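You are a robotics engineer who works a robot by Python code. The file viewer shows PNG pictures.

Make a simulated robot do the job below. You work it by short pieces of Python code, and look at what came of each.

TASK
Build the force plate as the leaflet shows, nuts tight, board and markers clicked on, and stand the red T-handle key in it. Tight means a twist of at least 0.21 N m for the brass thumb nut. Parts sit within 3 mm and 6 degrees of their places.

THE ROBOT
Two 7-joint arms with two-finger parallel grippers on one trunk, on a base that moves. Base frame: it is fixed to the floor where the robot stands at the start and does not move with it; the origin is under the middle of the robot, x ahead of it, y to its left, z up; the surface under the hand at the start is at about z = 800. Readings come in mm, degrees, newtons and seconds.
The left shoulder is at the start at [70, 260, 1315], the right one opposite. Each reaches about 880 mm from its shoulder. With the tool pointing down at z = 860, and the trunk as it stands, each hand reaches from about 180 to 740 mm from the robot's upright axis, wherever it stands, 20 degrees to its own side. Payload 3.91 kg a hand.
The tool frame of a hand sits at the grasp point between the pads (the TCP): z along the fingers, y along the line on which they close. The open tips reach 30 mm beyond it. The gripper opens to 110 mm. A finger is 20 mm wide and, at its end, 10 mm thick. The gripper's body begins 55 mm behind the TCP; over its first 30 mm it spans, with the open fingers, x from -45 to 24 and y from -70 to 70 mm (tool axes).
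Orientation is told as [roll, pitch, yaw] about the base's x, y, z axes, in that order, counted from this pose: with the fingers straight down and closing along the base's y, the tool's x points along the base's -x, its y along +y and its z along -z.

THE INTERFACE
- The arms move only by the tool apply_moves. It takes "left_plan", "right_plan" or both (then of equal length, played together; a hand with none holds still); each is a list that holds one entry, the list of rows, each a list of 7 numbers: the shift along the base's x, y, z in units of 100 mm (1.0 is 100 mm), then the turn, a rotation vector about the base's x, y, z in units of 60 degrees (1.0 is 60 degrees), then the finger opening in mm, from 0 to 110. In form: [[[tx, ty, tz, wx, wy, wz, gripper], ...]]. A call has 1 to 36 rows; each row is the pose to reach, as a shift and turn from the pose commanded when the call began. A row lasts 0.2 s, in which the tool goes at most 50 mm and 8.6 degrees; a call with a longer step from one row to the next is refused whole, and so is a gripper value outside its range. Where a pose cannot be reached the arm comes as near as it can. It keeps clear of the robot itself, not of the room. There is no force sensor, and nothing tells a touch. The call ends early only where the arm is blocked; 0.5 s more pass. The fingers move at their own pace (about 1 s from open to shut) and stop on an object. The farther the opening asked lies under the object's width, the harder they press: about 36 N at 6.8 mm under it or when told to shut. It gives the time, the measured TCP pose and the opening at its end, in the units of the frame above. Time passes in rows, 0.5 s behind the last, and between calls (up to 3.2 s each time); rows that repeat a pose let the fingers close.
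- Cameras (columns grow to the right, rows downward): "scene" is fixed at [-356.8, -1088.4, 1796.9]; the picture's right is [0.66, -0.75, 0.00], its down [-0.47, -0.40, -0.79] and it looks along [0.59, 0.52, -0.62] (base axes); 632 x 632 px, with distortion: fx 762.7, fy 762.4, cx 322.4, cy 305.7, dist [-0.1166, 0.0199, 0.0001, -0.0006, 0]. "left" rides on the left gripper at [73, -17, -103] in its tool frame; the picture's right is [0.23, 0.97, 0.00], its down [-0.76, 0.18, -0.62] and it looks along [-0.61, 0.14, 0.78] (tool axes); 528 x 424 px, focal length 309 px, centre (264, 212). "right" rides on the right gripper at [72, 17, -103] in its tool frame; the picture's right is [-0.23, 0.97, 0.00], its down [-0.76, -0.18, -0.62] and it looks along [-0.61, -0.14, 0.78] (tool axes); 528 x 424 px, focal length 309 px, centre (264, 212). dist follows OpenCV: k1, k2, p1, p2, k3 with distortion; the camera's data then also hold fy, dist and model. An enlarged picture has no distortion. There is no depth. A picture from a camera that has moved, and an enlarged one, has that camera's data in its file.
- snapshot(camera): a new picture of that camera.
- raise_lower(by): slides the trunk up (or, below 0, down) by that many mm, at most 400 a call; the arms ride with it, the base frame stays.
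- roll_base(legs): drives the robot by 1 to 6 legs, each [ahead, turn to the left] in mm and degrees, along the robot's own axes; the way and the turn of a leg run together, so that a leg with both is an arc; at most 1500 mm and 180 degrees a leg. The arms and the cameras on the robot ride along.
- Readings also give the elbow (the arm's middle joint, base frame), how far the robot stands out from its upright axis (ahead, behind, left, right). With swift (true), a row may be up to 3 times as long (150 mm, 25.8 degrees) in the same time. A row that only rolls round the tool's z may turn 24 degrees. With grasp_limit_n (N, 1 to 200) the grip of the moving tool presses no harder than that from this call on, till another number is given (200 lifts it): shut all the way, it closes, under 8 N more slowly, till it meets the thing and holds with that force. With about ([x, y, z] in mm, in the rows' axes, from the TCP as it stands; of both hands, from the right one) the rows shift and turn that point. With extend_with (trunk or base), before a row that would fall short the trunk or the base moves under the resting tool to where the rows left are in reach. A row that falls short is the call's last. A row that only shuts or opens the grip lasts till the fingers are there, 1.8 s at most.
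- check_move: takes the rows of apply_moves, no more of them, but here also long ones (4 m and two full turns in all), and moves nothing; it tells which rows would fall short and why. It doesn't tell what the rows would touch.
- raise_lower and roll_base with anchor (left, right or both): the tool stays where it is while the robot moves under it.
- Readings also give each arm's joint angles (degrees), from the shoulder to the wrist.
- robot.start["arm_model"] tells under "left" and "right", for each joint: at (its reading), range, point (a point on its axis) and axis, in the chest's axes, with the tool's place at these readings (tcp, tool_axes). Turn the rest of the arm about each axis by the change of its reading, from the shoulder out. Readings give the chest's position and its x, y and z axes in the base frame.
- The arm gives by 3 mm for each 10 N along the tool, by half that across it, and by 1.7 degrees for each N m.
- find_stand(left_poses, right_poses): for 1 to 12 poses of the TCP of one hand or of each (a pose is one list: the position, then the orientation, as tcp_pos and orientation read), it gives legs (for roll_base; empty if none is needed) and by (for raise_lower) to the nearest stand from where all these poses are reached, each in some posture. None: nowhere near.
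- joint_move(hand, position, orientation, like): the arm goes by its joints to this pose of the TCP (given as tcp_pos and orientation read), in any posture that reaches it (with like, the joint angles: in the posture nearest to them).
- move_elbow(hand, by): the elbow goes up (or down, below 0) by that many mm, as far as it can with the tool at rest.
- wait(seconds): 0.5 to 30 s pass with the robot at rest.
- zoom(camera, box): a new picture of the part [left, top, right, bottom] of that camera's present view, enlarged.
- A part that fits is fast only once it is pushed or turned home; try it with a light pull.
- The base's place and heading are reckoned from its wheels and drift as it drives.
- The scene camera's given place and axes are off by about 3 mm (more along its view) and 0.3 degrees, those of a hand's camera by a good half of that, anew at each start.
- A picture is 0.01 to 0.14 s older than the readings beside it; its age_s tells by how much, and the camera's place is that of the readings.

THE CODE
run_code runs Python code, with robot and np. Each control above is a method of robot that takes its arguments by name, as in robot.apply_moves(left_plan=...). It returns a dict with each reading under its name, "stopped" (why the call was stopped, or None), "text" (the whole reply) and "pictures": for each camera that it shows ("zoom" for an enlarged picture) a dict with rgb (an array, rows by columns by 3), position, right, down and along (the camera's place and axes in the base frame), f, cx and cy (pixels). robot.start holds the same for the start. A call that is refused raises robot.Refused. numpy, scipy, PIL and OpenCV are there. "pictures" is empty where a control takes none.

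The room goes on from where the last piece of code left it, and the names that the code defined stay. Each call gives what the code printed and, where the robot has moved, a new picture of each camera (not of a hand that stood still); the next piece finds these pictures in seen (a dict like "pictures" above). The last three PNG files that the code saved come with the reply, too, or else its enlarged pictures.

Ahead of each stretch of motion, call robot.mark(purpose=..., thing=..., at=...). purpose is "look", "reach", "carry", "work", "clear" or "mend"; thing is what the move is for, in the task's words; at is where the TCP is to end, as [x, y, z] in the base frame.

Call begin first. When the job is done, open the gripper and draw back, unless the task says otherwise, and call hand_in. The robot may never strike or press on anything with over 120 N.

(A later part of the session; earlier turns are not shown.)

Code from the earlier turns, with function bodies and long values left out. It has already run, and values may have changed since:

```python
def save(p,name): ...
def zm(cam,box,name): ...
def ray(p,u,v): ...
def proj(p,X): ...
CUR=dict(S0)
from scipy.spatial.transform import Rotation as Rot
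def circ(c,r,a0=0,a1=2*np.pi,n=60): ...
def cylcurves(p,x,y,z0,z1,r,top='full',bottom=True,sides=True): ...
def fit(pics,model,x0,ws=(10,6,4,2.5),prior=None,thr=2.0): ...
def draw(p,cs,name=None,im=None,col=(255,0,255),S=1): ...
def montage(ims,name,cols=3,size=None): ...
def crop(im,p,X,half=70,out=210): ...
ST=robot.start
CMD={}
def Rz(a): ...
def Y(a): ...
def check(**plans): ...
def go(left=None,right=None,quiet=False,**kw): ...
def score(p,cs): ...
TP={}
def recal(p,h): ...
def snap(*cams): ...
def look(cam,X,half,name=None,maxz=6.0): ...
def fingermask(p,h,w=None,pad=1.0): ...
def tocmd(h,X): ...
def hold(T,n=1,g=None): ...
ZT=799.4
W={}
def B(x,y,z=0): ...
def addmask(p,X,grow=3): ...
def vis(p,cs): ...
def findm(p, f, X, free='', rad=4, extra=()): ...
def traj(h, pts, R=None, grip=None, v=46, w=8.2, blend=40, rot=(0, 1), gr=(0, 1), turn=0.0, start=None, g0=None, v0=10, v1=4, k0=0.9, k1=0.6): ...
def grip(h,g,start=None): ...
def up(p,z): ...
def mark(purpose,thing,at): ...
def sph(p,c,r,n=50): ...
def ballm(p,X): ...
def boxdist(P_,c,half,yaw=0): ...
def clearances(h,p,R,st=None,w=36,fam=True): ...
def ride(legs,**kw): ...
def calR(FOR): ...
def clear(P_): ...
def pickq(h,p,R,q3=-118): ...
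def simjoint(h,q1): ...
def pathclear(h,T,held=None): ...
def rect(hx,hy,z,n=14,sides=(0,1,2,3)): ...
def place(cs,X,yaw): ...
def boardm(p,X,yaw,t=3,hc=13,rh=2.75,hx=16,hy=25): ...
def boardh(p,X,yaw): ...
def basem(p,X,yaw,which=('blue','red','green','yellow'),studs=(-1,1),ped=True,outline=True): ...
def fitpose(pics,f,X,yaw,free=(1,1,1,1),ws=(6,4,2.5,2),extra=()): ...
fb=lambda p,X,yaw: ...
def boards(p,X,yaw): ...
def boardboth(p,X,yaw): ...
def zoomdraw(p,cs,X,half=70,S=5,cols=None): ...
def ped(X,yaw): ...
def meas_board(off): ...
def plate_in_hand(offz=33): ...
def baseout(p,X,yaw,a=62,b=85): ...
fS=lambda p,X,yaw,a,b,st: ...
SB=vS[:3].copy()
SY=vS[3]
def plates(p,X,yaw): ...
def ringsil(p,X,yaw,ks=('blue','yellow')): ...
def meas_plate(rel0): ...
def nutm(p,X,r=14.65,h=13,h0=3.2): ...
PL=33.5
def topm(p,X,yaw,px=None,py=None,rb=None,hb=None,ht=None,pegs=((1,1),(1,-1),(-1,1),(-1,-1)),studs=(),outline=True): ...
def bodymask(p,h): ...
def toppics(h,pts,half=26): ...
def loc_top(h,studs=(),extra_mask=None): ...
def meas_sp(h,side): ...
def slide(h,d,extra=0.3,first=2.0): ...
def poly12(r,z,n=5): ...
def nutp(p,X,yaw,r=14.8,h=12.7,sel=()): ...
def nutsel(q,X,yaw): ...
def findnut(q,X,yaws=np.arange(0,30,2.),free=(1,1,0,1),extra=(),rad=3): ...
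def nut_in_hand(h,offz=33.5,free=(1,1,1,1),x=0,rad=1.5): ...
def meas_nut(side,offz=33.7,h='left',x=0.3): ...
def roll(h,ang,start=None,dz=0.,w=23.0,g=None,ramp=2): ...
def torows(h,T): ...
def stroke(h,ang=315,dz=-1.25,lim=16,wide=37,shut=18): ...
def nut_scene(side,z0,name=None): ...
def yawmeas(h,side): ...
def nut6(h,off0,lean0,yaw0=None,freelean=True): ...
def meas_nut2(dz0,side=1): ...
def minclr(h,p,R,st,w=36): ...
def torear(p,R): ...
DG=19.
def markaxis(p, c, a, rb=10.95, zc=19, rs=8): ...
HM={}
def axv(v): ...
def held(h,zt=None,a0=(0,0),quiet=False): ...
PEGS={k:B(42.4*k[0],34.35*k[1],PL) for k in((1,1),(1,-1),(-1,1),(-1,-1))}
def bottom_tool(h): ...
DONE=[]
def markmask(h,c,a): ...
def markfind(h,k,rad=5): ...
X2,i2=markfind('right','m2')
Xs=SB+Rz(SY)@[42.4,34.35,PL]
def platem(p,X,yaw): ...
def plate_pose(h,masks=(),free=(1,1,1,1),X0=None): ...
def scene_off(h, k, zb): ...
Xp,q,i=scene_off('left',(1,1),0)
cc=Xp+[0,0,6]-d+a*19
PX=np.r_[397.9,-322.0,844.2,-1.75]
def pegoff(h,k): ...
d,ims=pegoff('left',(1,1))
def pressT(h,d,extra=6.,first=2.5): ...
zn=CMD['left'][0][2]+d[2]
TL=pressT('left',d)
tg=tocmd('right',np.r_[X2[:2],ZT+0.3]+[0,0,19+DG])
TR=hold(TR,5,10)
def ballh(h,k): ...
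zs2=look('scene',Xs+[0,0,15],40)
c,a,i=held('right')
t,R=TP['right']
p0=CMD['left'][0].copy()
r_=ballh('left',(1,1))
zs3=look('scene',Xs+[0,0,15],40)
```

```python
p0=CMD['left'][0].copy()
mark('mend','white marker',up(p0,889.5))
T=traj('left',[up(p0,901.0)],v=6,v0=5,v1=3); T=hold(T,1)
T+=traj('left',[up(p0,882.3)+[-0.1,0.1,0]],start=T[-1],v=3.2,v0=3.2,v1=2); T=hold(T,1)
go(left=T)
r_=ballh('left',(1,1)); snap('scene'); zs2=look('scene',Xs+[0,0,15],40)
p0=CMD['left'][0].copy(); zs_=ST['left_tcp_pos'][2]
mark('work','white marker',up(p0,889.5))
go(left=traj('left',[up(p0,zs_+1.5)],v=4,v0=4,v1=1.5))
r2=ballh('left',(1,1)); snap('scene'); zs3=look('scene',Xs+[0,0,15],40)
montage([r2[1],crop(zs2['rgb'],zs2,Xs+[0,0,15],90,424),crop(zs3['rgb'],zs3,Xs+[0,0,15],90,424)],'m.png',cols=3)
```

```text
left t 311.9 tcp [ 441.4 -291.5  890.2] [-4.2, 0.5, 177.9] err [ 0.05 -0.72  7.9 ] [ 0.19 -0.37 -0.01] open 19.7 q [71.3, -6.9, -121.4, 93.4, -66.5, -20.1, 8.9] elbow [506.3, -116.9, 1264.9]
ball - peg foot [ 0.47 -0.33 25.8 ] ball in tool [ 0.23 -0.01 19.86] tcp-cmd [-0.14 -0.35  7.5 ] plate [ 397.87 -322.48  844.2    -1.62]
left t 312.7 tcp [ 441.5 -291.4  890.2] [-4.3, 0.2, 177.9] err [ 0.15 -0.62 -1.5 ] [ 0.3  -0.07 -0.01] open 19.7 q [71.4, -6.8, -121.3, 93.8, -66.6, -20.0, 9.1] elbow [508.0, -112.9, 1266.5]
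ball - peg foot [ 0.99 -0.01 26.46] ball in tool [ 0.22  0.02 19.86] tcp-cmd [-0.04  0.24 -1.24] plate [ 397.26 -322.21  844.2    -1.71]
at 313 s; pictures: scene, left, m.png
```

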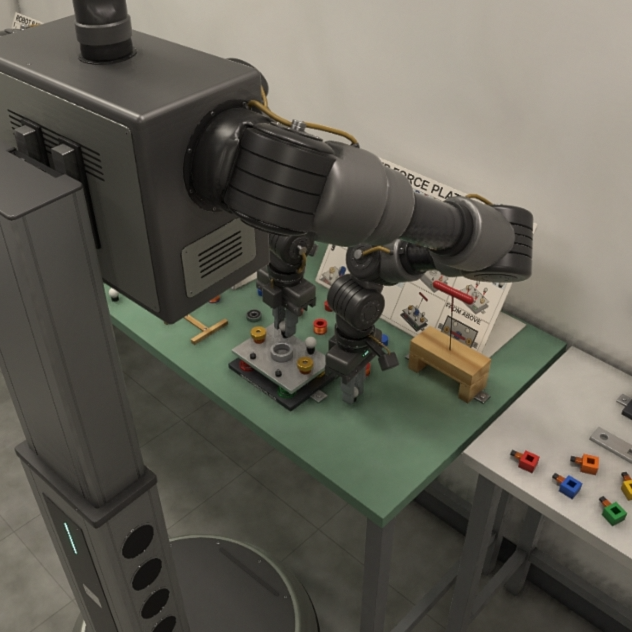

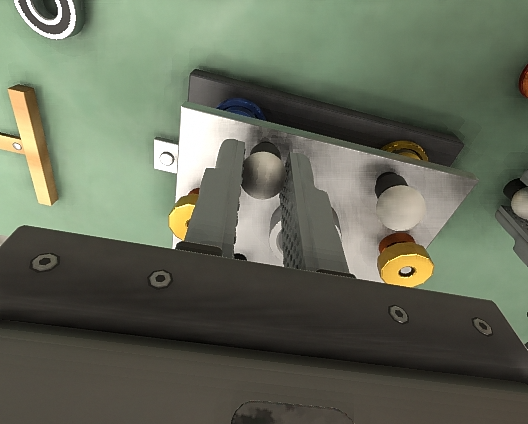

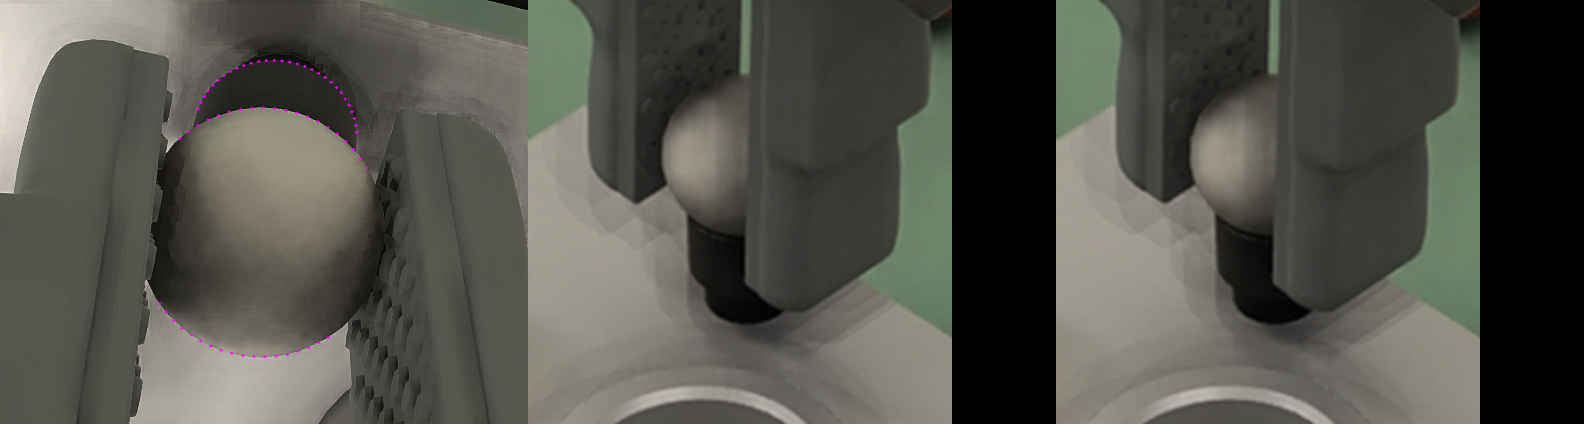

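```python
DONE.append((1,1)); W['m1']=np.array([325.3,105.7,ZT])
pl=CMD['left'][0].copy(); Rl0=CMD['left'][1]
T0=[(pl+[0,0,-2.2],Rl0,10.),(pl+[0,0,-2.2],Rl0,33.)]
h1=W['m1']+[0,0,19+DG+16]
TL=traj('left',[pl-Rl0[:,2]*45,h1+[10,-35,80],h1],R=Y(178),grip=38,start=T0[-1],rot=(0.15,0.7),gr=(0.15,0.5),blend=30)
R=CMD['right'][1]; pr=CMD['right'][0]; hov=PEGS[-1,-1]+[0.5,0.8,13.7+5]; tgt=hov-R@bottom_tool('right')
TR=traj('right',[up(pr,925),tgt+[8,-12,28],tgt+[0,0,10],tgt],blend=30); TR=[(pr.copy(),R,10.)]+TR
n=max(len(TL),len(TR)); print(len(TL),len(TR),pathclear('left',TL),pathclear('right',TR))
msg=check(left=hold(TL,n-len(TL)),right=hold(TR,n-len(TR))); print(msg)
if msg.startswith('every row'):
    mark('clear','white marker',pl+[0,0,40]); go(left=T0,quiet=True)
    mark('carry','white marker',tgt-[0,0,12.7]); go(left=TL,right=TR)
    snap('scene','left','right')
    d,ims=pegoff('right',(-1,-1)); X1,i1=markfind('left','m1')
    Xp,q,i=scene_off('right',(-1,-1),0); c,a,_=held('right',quiet=True); cc=Xp+[0,0,6]-d+a*19
    i=draw(q,markaxis(q,cc,a)+[circ(Xp,6)])
    montage(ims+[i1,crop(i,q,Xp+[0,0,15],90,424),crop(q['rgb'],q,Xp+[0,0,15],90,424)],'m.png',cols=3)
```

```text
15 10 {'motor': 143, 'force': 196, 'wall': 310, 'key': 191, 'stand': 189, 'table': 24} {'motor': 290, 'force': 175, 'wall': 353, 'key': 91, 'stand': 81, 'table': 9}
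every row is in reach
left t 316.9 tcp [326.3 106.4 853. ] [-0.4, 0.2, 178.1] err [ 1.   0.7 -0.4] [ 0.39 -0.21  0.1 ] open 37.9 q [54.8, 65.1, -120.5, 114.8, -32.7, -36.0, -58.6] elbow [294.3, 285.3, 1282.1]
right t 316.9 tcp [ 353.6 -353.8  898.2] [-0.1, 0.2, 95.2] err [-0.6   1.81 -3.08] [-0.19 -0.12  0.2 ] open 19.7 q [66.6, -2.5, -122.4, 112.8, -70.2, -33.6, 112.0] elbow [505.7, -520.3, 1235.4]
right ball [ 353.56 -353.25  879.02] in tool [-0.68 -0.05 19.7 ] lean of top x,y [-0.36 -0.22] bottom [ 353.68 -353.18  860.02] (0.23, 67)
plate [ 398.08 -320.97  844.2    -2.06] (0.45, 115)
peg - marker bottom (hand cam) [ 0.79 -0.6  -9.82]
m1 [323.02 107.07 799.28] (0.17, 65) in tool [-2.75  0.01 34.93]
at 317 s; pictures: scene, right, left, m.png
```

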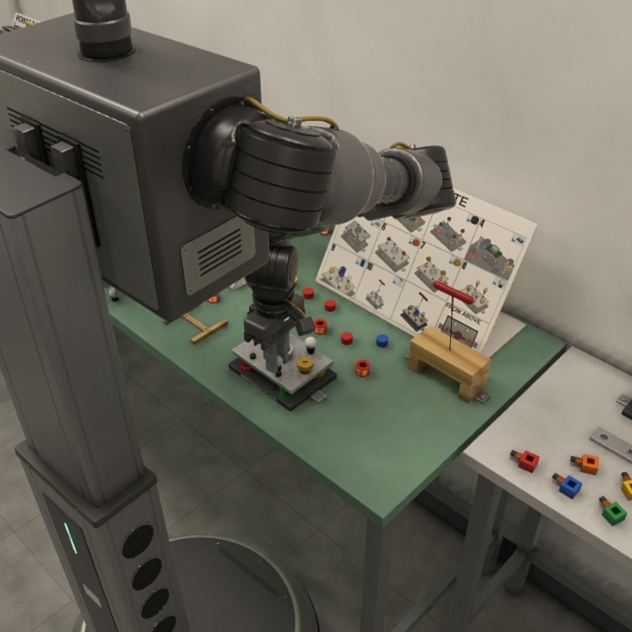

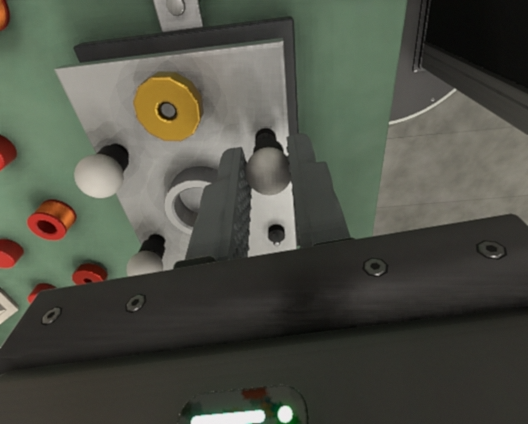

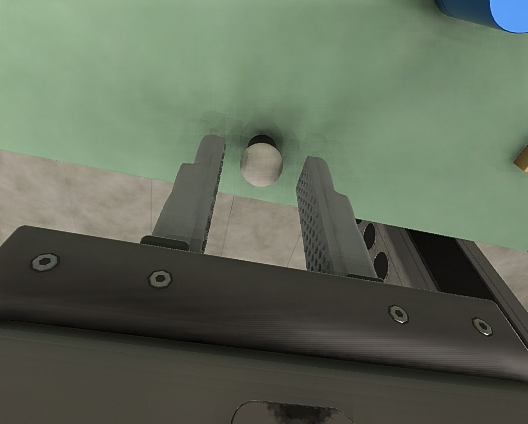

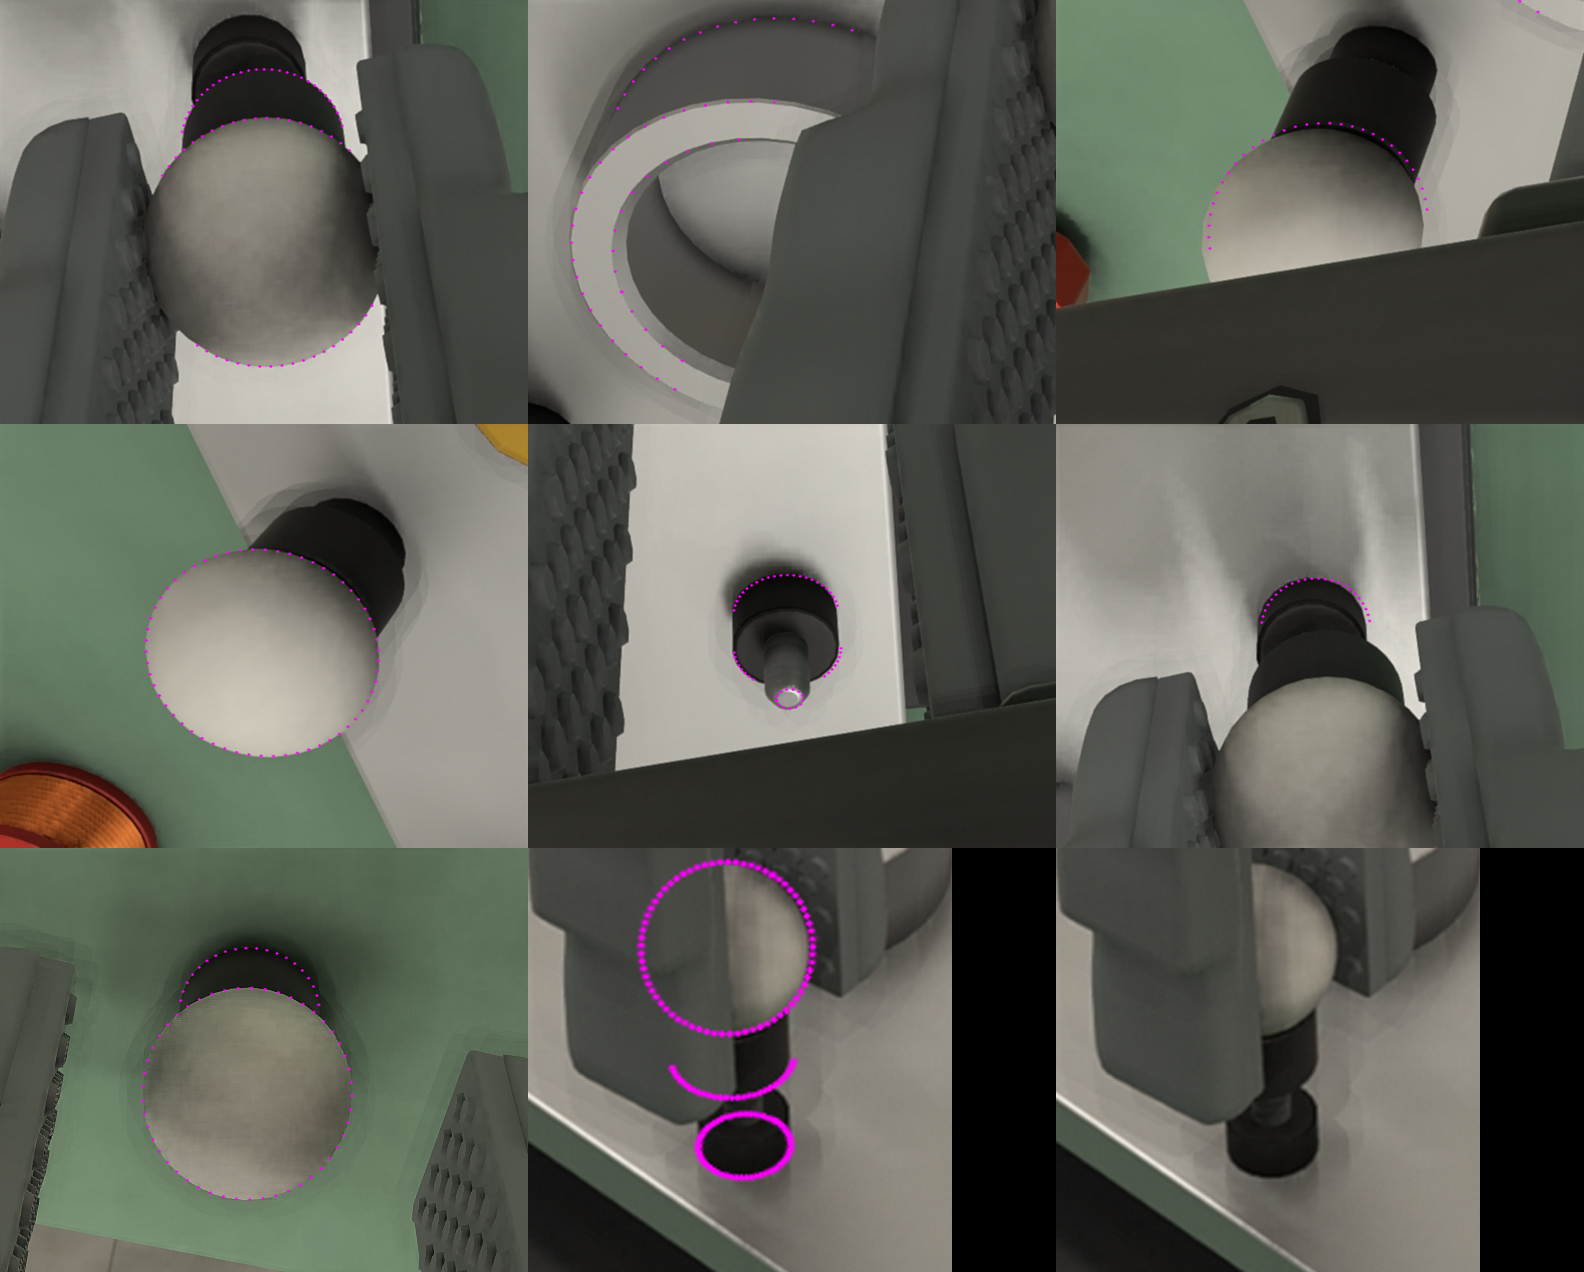

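```python
d=np.array([1.2,-0.6,-9.8]); zn=CMD['right'][0][2]+d[2]; print('neutral',zn); Xs=SB+Rz(SY)@[-42.4,-34.35,PL]
TR=pressT('right',d,extra=7,first=0.8)
tg=tocmd('left',np.r_[X1[:2],ZT]+[0,0,19+DG]); TL=traj('left',[tg],v=8,v0=6,v1=3); TL=hold(TL,1); TL=hold(TL,5,10)
mark('work','white marker',CMD['right'][0]+d)
go(left=TL,right=TR)
r_=ballh('right',(-1,-1)); snap('scene','left'); zs2=look('scene',Xs+[0,0,15],40)
c,a,i=held('left'); t,R=TP['left']; HM['left']=(R.T@(c-t),R.T@a)
montage([r_[1],crop(zs2['rgb'],zs2,Xs+[0,0,15],90,424),i],'m.png',cols=3)
```

```text
neutral 891.4839127667151
left t 318.7 tcp [322.  107.1 837.3] [-0.4, 0.1, 178.1] err [-0.65  1.08 -0.28] [ 0.4  -0.11  0.1 ] open 20.1 q [52.5, 63.8, -120.6, 111.8, -29.9, -35.4, -60.4] elbow [292.8, 279.0, 1272.3]
right t 318.7 tcp [ 354.9 -355.8  889.5] [0.0, 0.1, 95.2] err [-0.5   0.41  5.02] [-0.1  -0.01  0.2 ] open 19.7 q [65.6, -1.8, -122.6, 111.0, -68.9, -34.0, 109.4] elbow [506.7, -525.1, 1231.8]
ball - peg foot [ 0.28 -0.56 25.73] ball in tool [-0.7  -0.05 19.74] tcp-cmd [-0.16  0.41  5.19] plate [ 398.55 -321.72  844.2    -2.03]
left ball [322.32 107.44 818.58] in tool [ 0.2  -0.04 18.4 ] lean of top x,y [-1.19 -0.08] bottom [322.71 107.47 799.59] (0.28, 59)
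at 319 s; pictures: scene, right, left, m.png
```

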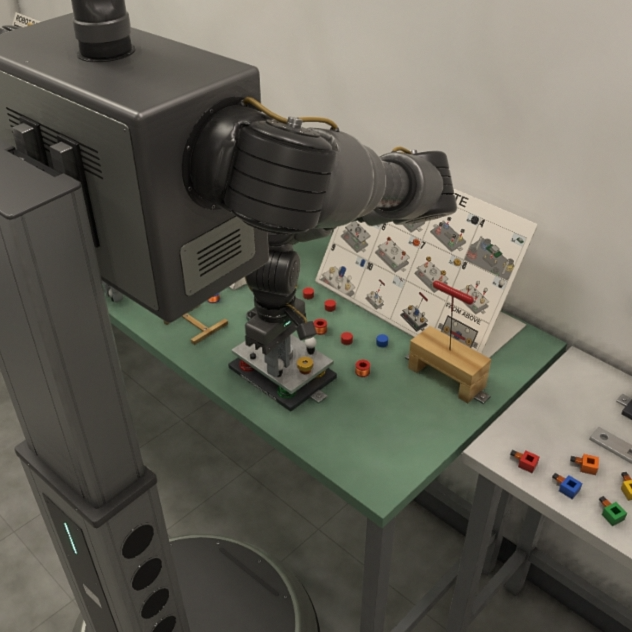

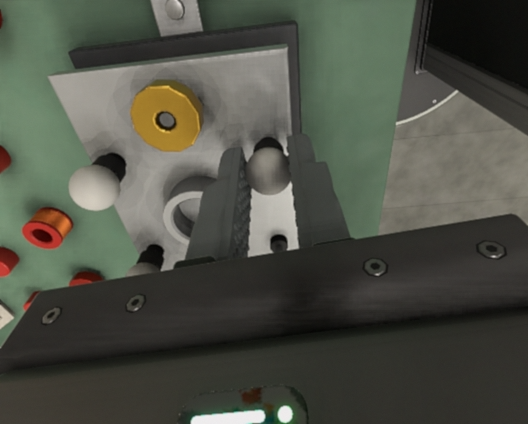

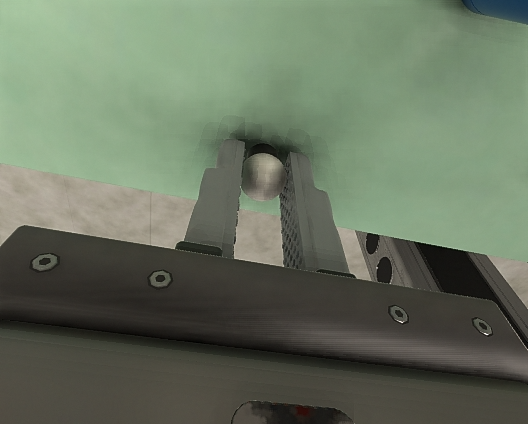

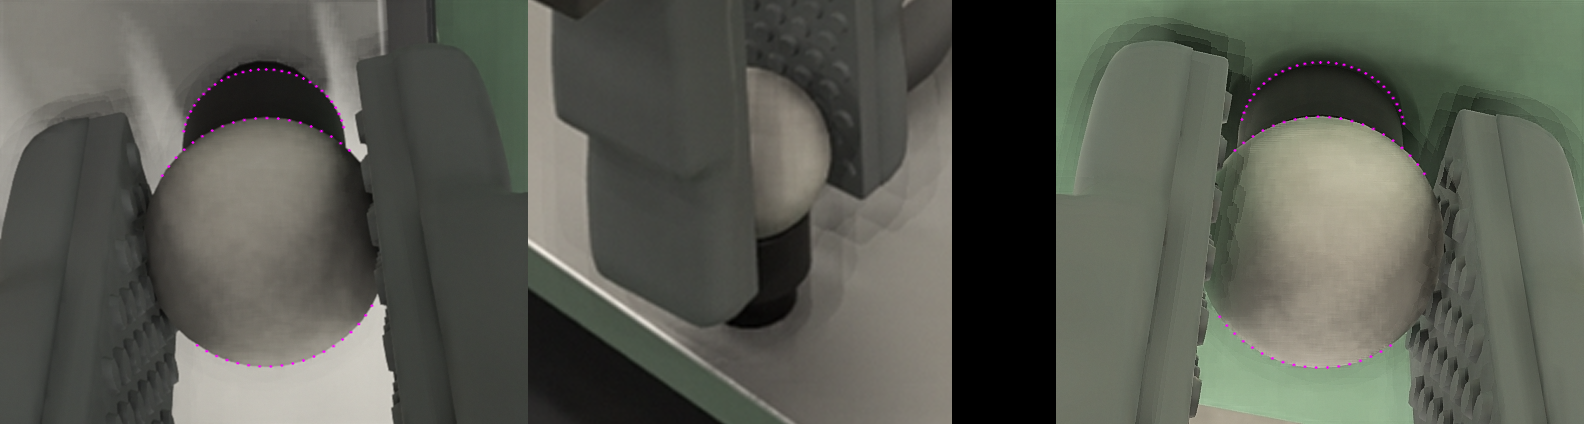

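```python
p0=CMD['right'][0].copy()
go(right=traj('right',[up(p0,894.0)],v=4,v0=4,v1=1.5))
r2=ballh('right',(-1,-1)); snap('scene'); zs3=look('scene',Xs+[0,0,15],40)
montage([r2[1],crop(zs2['rgb'],zs2,Xs+[0,0,15],90,424),crop(zs3['rgb'],zs3,Xs+[0,0,15],90,424)],'m.png',cols=3)
```

```text
right t 319.6 tcp [ 356.7 -356.2  893. ] [-0.1, 0.1, 95.2] err [ 1.3   0.01 -1.  ] [-0.09 -0.11  0.2 ] open 19.7 q [66.0, -1.8, -122.4, 111.9, -69.5, -33.9, 110.4] elbow [503.0, -523.4, 1233.1]
ball - peg foot [-0.23 -1.21 30.56] ball in tool [-0.68 -0.05 19.7 ] tcp-cmd [1.23 0.5  0.45] plate [ 400.26 -320.74  844.2    -1.67]
at 320 s; pictures: scene, right, m.png
```

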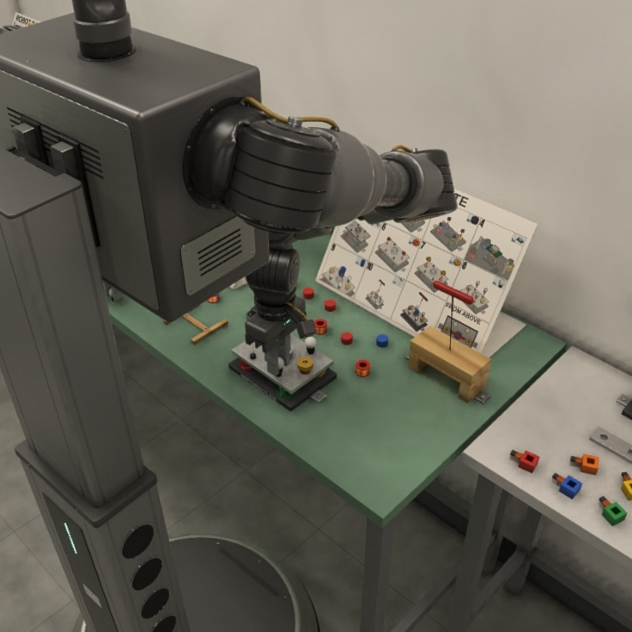

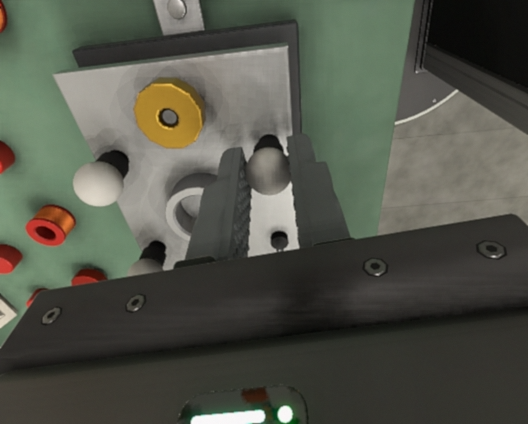

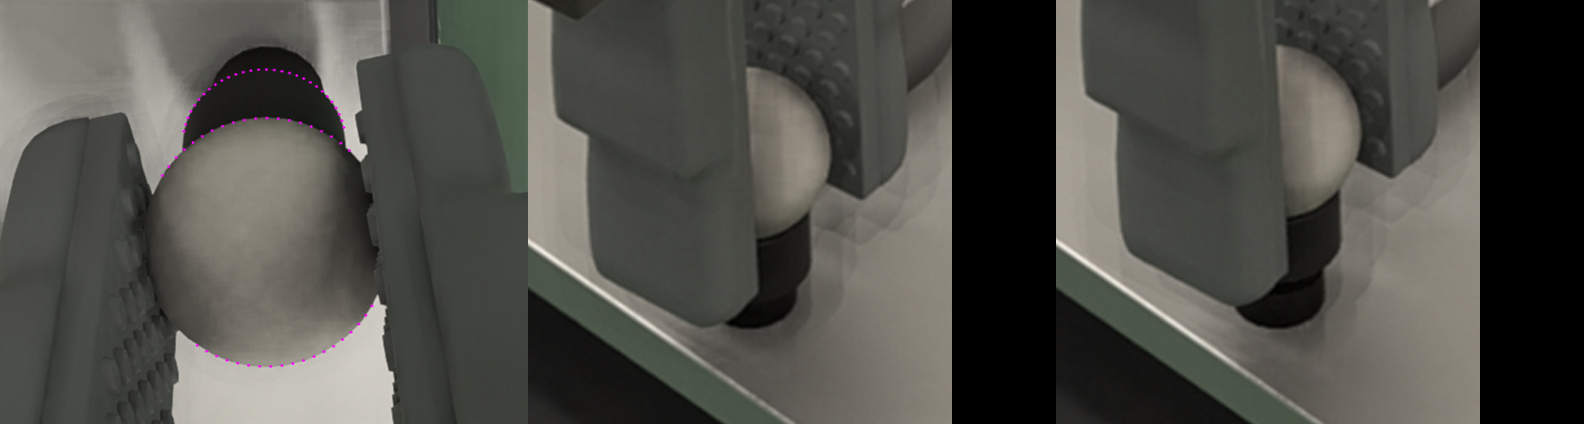

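```python
p0=CMD['right'][0].copy()
mark('mend','white marker',up(p0,889.5))
T=traj('right',[up(p0,902.0)],v=6,v0=5,v1=3); T=hold(T,1)
T+=traj('right',[up(p0,882.8)],start=T[-1],v=3.2,v0=3.2,v1=2); T=hold(T,1)
go(right=T)
r_=ballh('right',(-1,-1)); snap('scene'); zs2=look('scene',Xs+[0,0,15],40); im_a=CUR['right']
p0=CMD['right'][0].copy()
mark('work','white marker',up(p0,889.5))
go(right=traj('right',[up(p0,892.2)],v=4,v0=4,v1=1.5))
r2=ballh('right',(-1,-1)); snap('scene'); zs3=look('scene',Xs+[0,0,15],40)
montage([r2[1],crop(zs2['rgb'],zs2,Xs+[0,0,15],90,424),crop(zs3['rgb'],zs3,Xs+[0,0,15],90,424)],'m.png',cols=3)
```

```text
right t 321.9 tcp [ 355.  -354.7  889.5] [-0.1, 0.1, 95.3] err [-0.4   1.51  6.7 ] [-0.09 -0.11  0.3 ] open 19.7 q [65.3, -1.5, -122.3, 110.9, -69.1, -34.2, 109.0] elbow [502.5, -529.1, 1231.2]
ball - peg foot [ 0.24 -0.58 25.75] ball in tool [-0.73 -0.03 19.77] tcp-cmd [-0.45  1.5   6.92] plate [ 398.26 -320.55  844.2    -1.99]
right t 322.7 tcp [ 355.  -354.7  889.6] [0.0, 0.2, 95.2] err [-0.4   1.51 -2.6 ] [-0.2  -0.02  0.2 ] open 19.7 q [65.4, -1.7, -122.2, 111.1, -69.4, -34.1, 109.5] elbow [500.1, -526.6, 1228.1]
ball - peg foot [ 0.28 -0.58 25.85] ball in tool [-0.72 -0.01 19.73] tcp-cmd [-0.41  1.5  -2.42] plate [ 398.26 -320.61  844.2    -2.04]
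at 323 s; pictures: scene, right, m.png
```

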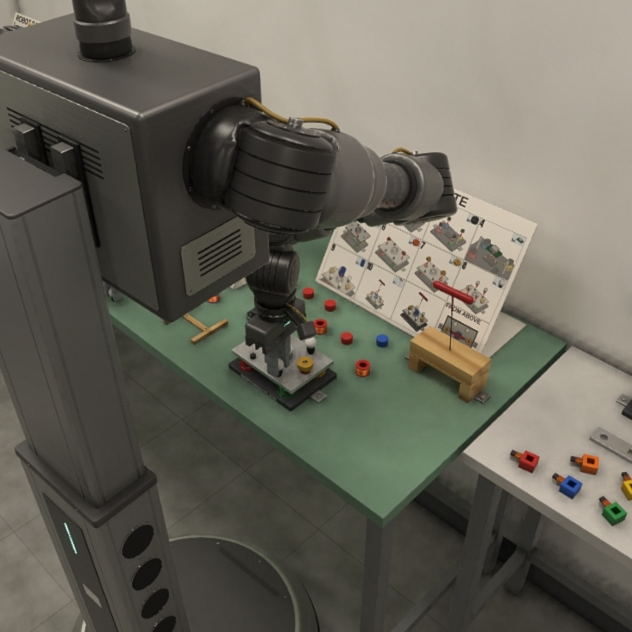

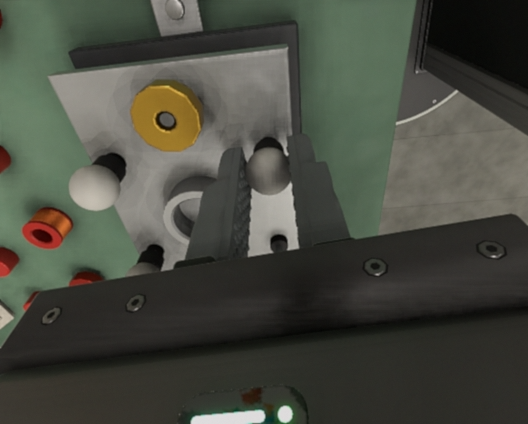

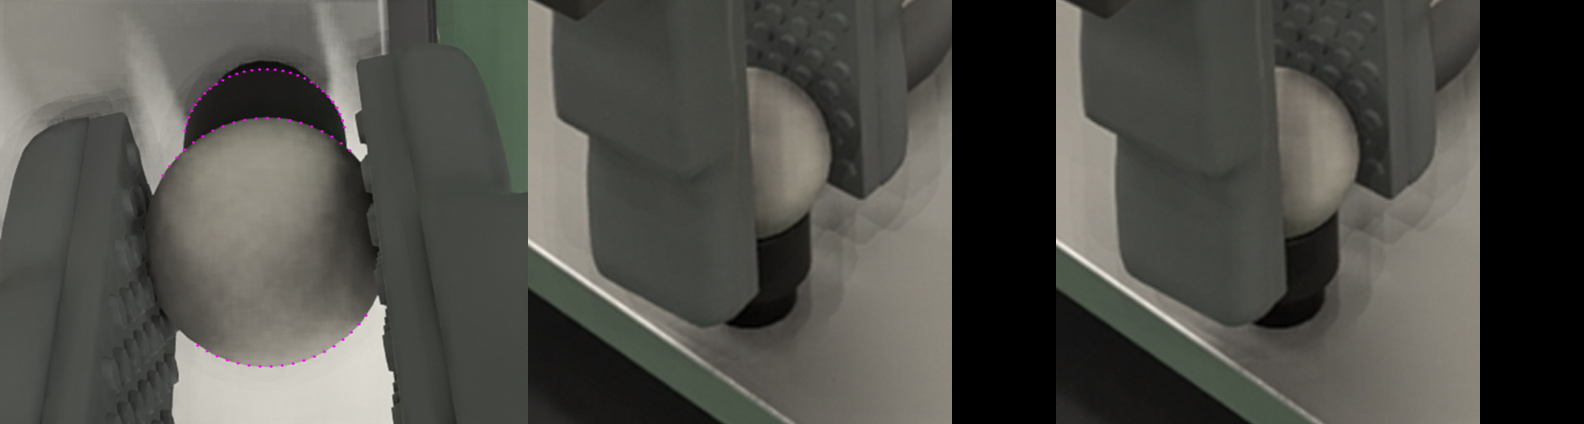

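```python
mark('clear','white marker',CMD['right'][0]+[0,0,40])
go(right=grip('right',33))
DONE.append((-1,-1))
snap('scene','right')
vt,ims=plate_pose('right',free=(1,1,1,1)); print('tool above plate',TP['right'][0][2]-vt[2])
zs4=look('scene',Xs+[0,0,15],40)
zk=look('scene',[592,-562,930],115)
montage([crop(zs3['rgb'],zs3,Xs+[0,0,15],90,424),crop(zs4['rgb'],zs4,Xs+[0,0,15],90,424),zk['rgb']],'m.png',cols=3)
```

```text
right t 323.5 tcp [ 356.4 -355.   890.5] [0.0, 0.2, 95.3] err [ 1.    1.21 -1.7 ] [-0.2  -0.02  0.3 ] open 32.8 q [65.5, -1.7, -122.1, 111.1, -69.5, -33.9, 109.5] elbow [503.7, -524.8, 1230.4]
plate [ 398.4  -321.27  844.5    -1.87] (0.53, 113)
tool above plate 46.8895195261631
at 324 s; pictures: scene, right, m.png
```

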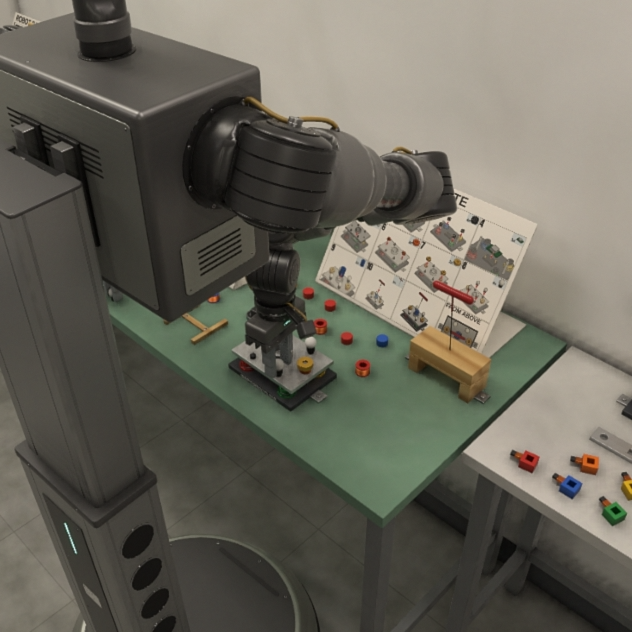

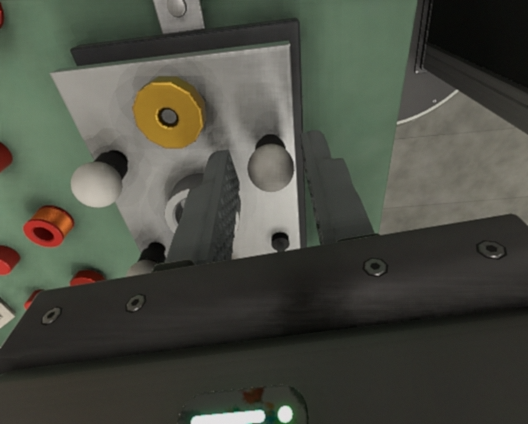

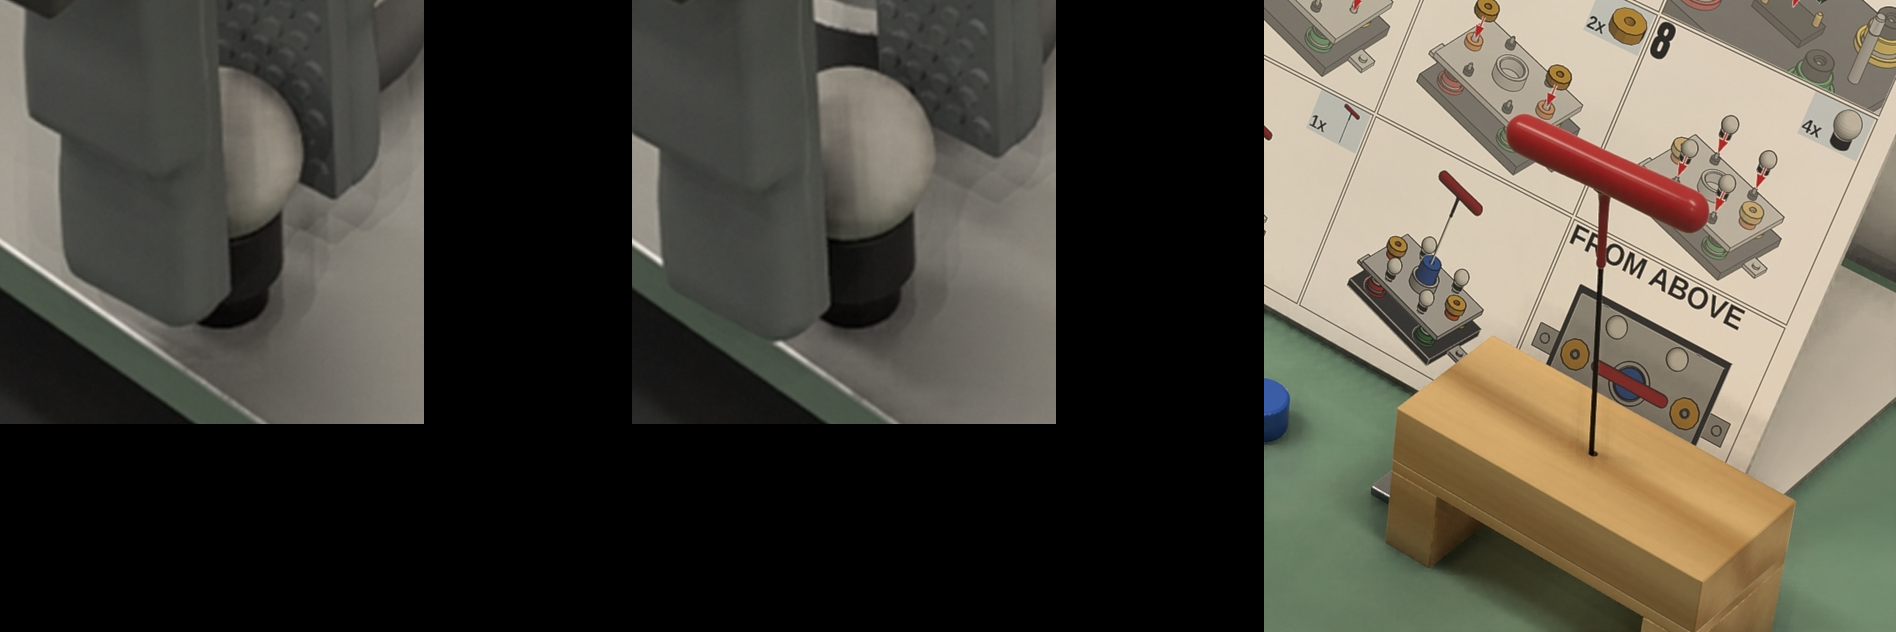

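```python
pr=CMD['right'][0].copy(); pl=CMD['left'][0].copy(); R=CMD['left'][1]
hk=np.array([552,-580,1062.])
TR=traj('right',[up(pr,945),[440,-470,1050],hk],R=Y(89),grip=45,rot=(0.2,0.9),gr=(0.25,0.7),blend=35)
hov=PEGS[-1,1]+[0.5,0.8,13.7+5]; tgt=hov-R@bottom_tool('left')
TL=traj('left',[up(pl,900),[335,20,930],tgt+[0,22,30],tgt+[0,0,11],tgt],blend=30)
n=max(len(TL),len(TR)); print(len(TL),len(TR),pathclear('left',TL),pathclear('right',TR))
msg=check(left=hold(TL,n-len(TL)),right=hold(TR,n-len(TR))); print(msg)
if msg.startswith('every row'):
    mark('carry','white marker',tgt-[0,0,12.7]); go(left=TL,right=TR)
    snap('scene','left','right')
    d,ims=pegoff('left',(-1,1))
    Xp,q,i=scene_off('left',(-1,1),0); c,a,_=held('left',quiet=True); cc=Xp+[0,0,6]-d+a*19
    i=draw(q,markaxis(q,cc,a)+[circ(Xp,6)])
    montage(ims+[crop(i,q,Xp+[0,0,15],90,424),crop(q['rgb'],q,Xp+[0,0,15],90,424)],'m.png',cols=3)
```

```text
14 12 {'motor': 170, 'force': 268, 'wall': 395, 'key': 257, 'stand': 252, 'table': 23} {'motor': 291, 'force': 162, 'wall': 229, 'key': 23, 'stand': 165, 'table': 78}
every row is in reach
left t 326.8 tcp [ 356.2 -286.7  900. ] [-0.4, 0.0, 178.1] err [ 0.11 -0.42 -0.29] [ 0.4  -0.01  0.1 ] open 20.0 q [67.7, -7.1, -122.2, 108.9, -69.6, -30.0, 24.0] elbow [498.1, -116.9, 1244.1]
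right t 326.8 tcp [ 551.2 -580.3 1061.1] [0.1, 0.0, 89.2] err [-0.8 -0.3 -0.9] [0.  0.1 0.2] open 44.9 q [96.9, 39.1, -117.8, 115.7, -66.5, -5.1, 76.2] elbow [483.3, -781.3, 1424.4]
left ball [ 356.41 -286.    881.1 ] in tool [-0.   -0.01 18.6 ] lean of top x,y [ 0.14 -0.55] bottom [ 356.37 -285.81  862.1 ] (0.16, 72)
plate [ 398.74 -322.15  844.2    -1.72] (0.49, 158)
peg - marker bottom (hand cam) [  1.02  -0.73 -11.9 ]
at 327 s; pictures: scene, right, left, m.png
```

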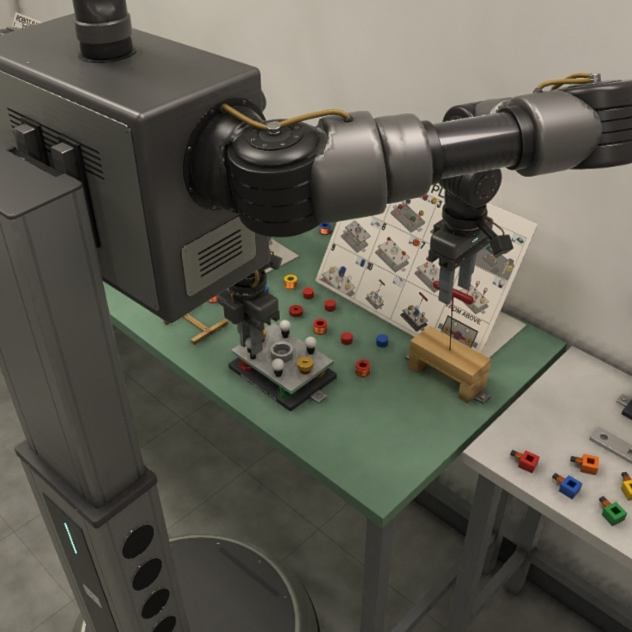

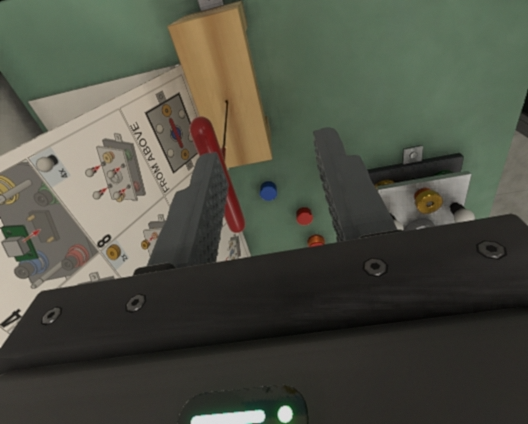

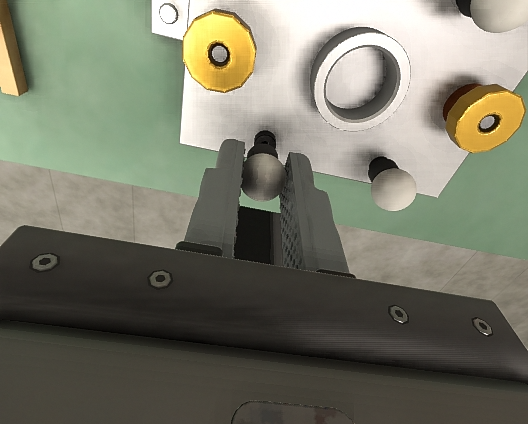

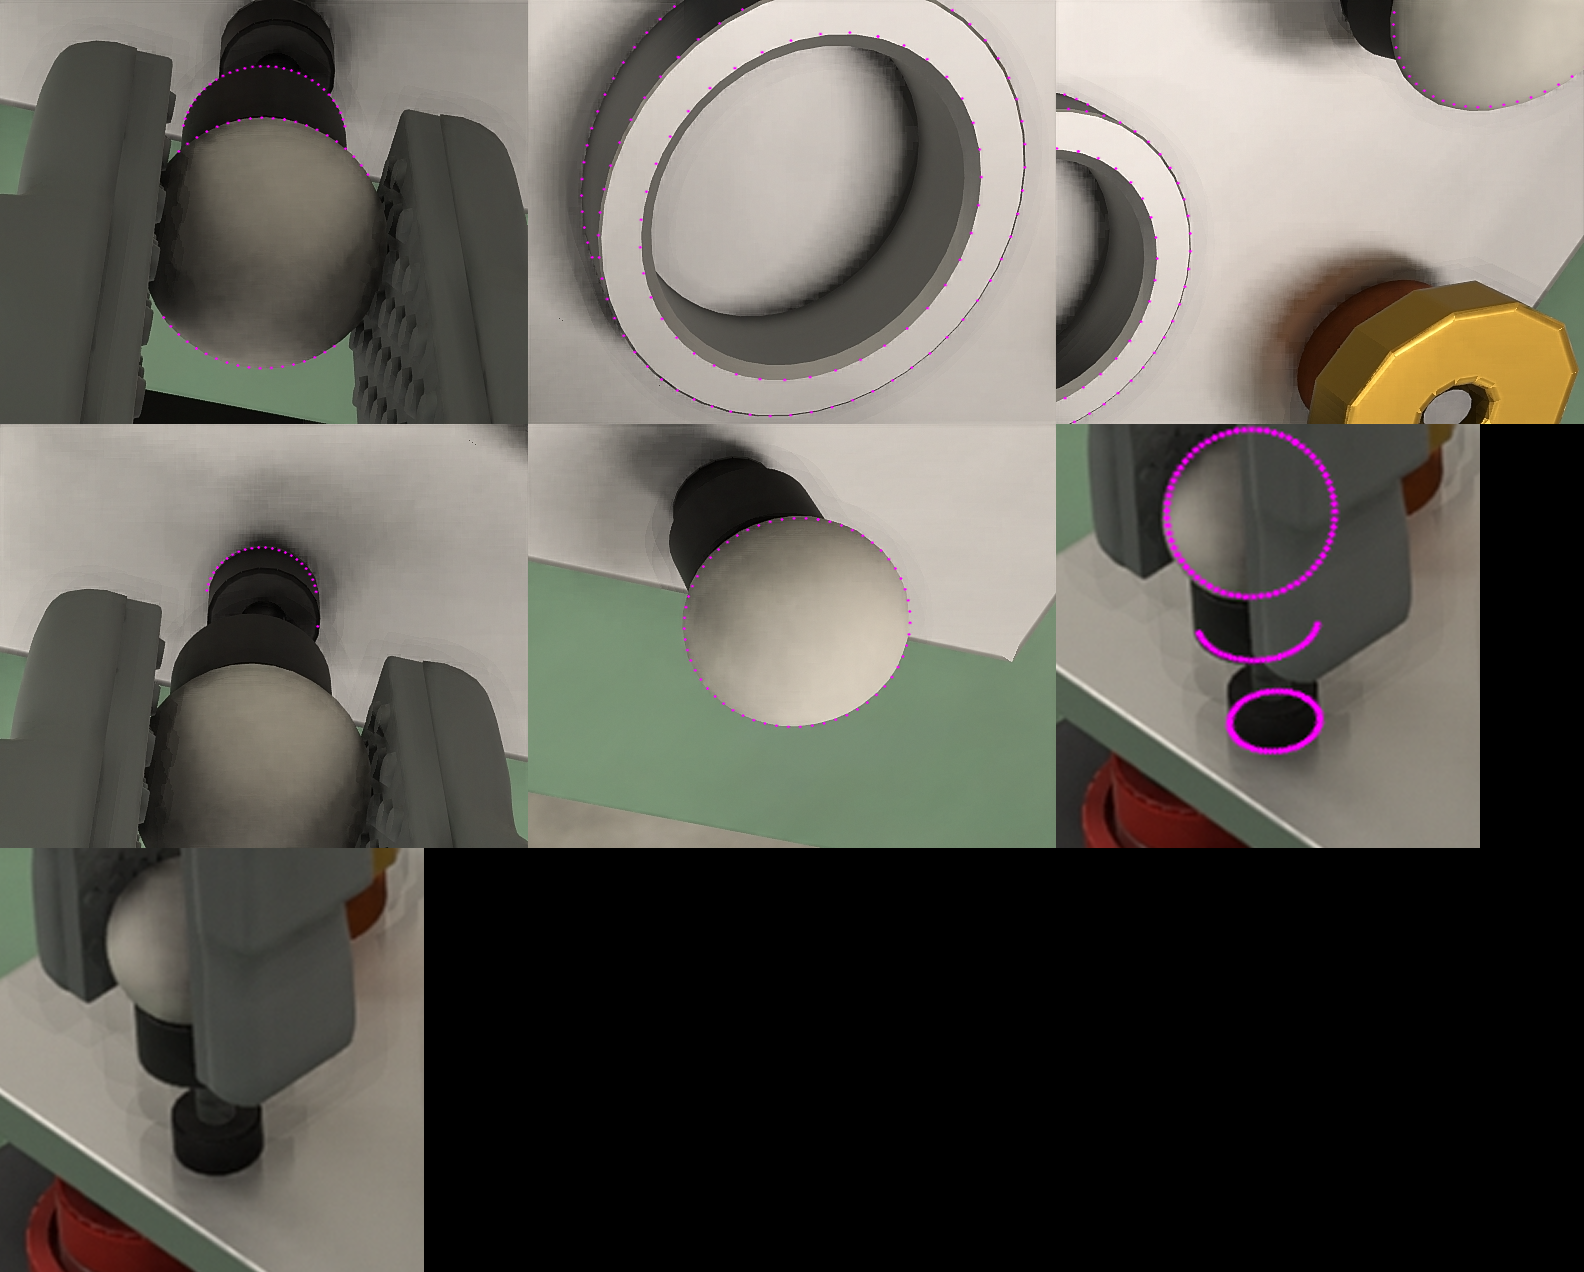

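```python
dL=np.array([1.05,-0.8,-11.9])
zr=zm('right',[150,85,340,238],'zr.png'); recal(zr,'right'); zr['cam']='right'
save(zk,'zk.png')
```

```text
at 327 s; pictures: zr.png, zk.png
```

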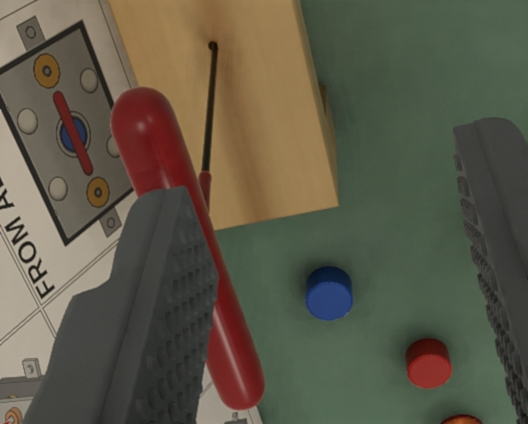

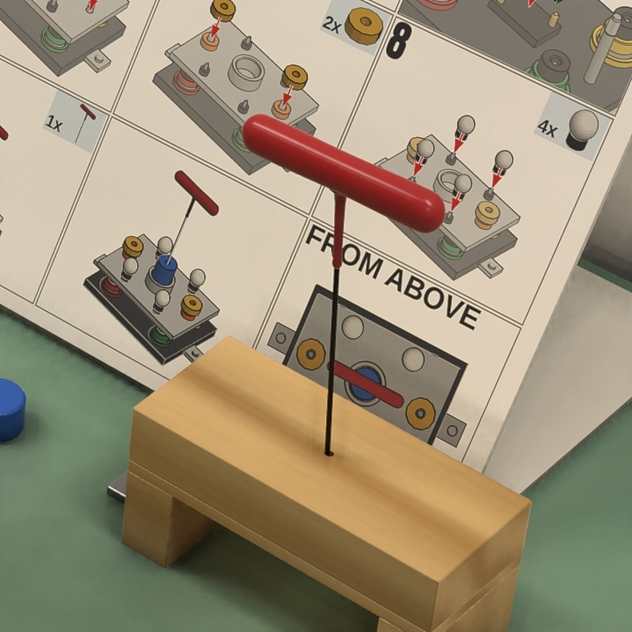

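```python
OFFS=np.array([2.9,-6.0,-3.1])
def shifted(p,off=OFFS): q=dict(p); q['position']=np.array(p['position'])-off; return q
zk2=shifted(zk)
def tri2(obs):
    A=np.zeros((3,3));b=np.zeros(3);rs=[]
    for p,u,v in obs:
        o,d=ray(p,u,v); d=d/np.linalg.norm(d); M=np.eye(3)-np.outer(d,d); A+=M;b+=M@o; rs.append((o,M))
    X=np.linalg.solve(A,b); return X,[round(float(np.linalg.norm(M@(X-o))),2) for o,M in rs]
KP={}
for nm,(a,b) in dict(hole=((213,45),(329,454)),sleeve=((205.5,173),(337,266)),near=((141,116),(424,212)),far=((241,387),(263,134)),corner=((338,206),(134,409))).items():
    KP[nm],e=tri2([(zr,*a),(zk2,*b)]); print(nm,KP[nm],e)
def rod(p,A,B_,ra,rb=None,n=30,t0=0,t1=1):
    rb=ra if rb is None else rb; t=np.linspace(t0,t1,n)[:,None]; P_=A+(B_-A)*t; s=np.cross(B_-A,P_-p['position']); s/=np.linalg.norm(s,axis=1)[:,None]; r=ra+(rb-ra)*t
    return [P_+s*r,P_-s*r]
def cap(p,c,out,r,n=24):
    d=c-p['position']; L=np.linalg.norm(d); d=d/L; a=out-d*(out@d); a/=np.linalg.norm(a); b=np.cross(d,a); t=np.linspace(-1.45,1.45,n)[:,None]
    return c-d*r*r/L+r*np.sqrt(1-r*r/L/L)*(a*np.cos(t)+b*np.sin(t))
def keyframe(v): return Rot.from_rotvec(np.radians(v[3:6])).as_matrix()
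def keym(p,c,Rk,hl,rh,Ls,rs=1.35):
    ey,ez=Rk[:,1],Rk[:,2]
    return rod(p,c-ey*hl,c+ey*hl,rh)+[cap(p,c-ey*hl,-ey,rh),cap(p,c+ey*hl,ey,rh)]+rod(p,c-ez*52,c-ez*Ls,rs,n=40)
c0=(KP['near']+KP['far'])/2; ez=c0-KP['hole']; print('len',np.linalg.norm(ez),np.linalg.norm(KP['far']-KP['near'])); ez/=np.linalg.norm(ez); ey=KP['far']-KP['near']; ey/=np.linalg.norm(ey); print(ez,ey,ez@ey)
ey-=ez*(ey@ez); rv=np.degrees(Rot.from_matrix(np.c_[np.cross(ey,ez),ey,ez]).as_rotvec())
fingermask(zr,'right',pad=1.5); zk2.pop('mask',None)
v0=np.r_[c0,rv,38,9.5]; m=lambda p,v:keym(p,v[:3],keyframe(v),v[6],v[7],128)
v,e=fit([zr,zk2],m,v0,ws=(4,3,2,1.5),prior=lambda v:(v-v0)*0.05); print(v,e); KV=v
Rk=keyframe(v); print('axes ey',Rk[:,1],'ez',Rk[:,2])
montage([draw(zr,vis(zr,m(zr,v))),draw(zk2,m(zk2,v))],'m.png',cols=2)
```

```text
hole [ 595.92 -564.1   866.6 ] [1.99, 1.99]
sleeve [ 589.48 -560.78  960.03] [1.73, 1.73]
near [ 586.92 -594.12 1002.44] [0.94, 0.94]
far [ 587.04 -525.31 1005.2 ] [2.46, 2.46]
corner [ 567.66 -493.77  868.61] [2.16, 2.16]
len 137.579213395178 68.86348056622363
[-0.06  0.03  1.  ] [0.   1.   0.04] 0.07178830023448945
[ 585.99 -560.55 1005.23   -1.56   -4.41    0.57   37.67    9.27] (0.09, 92)
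axes ey [-0.01  1.   -0.03] ez [-0.08  0.03  1.  ]
at 327 s; pictures: m.png
```

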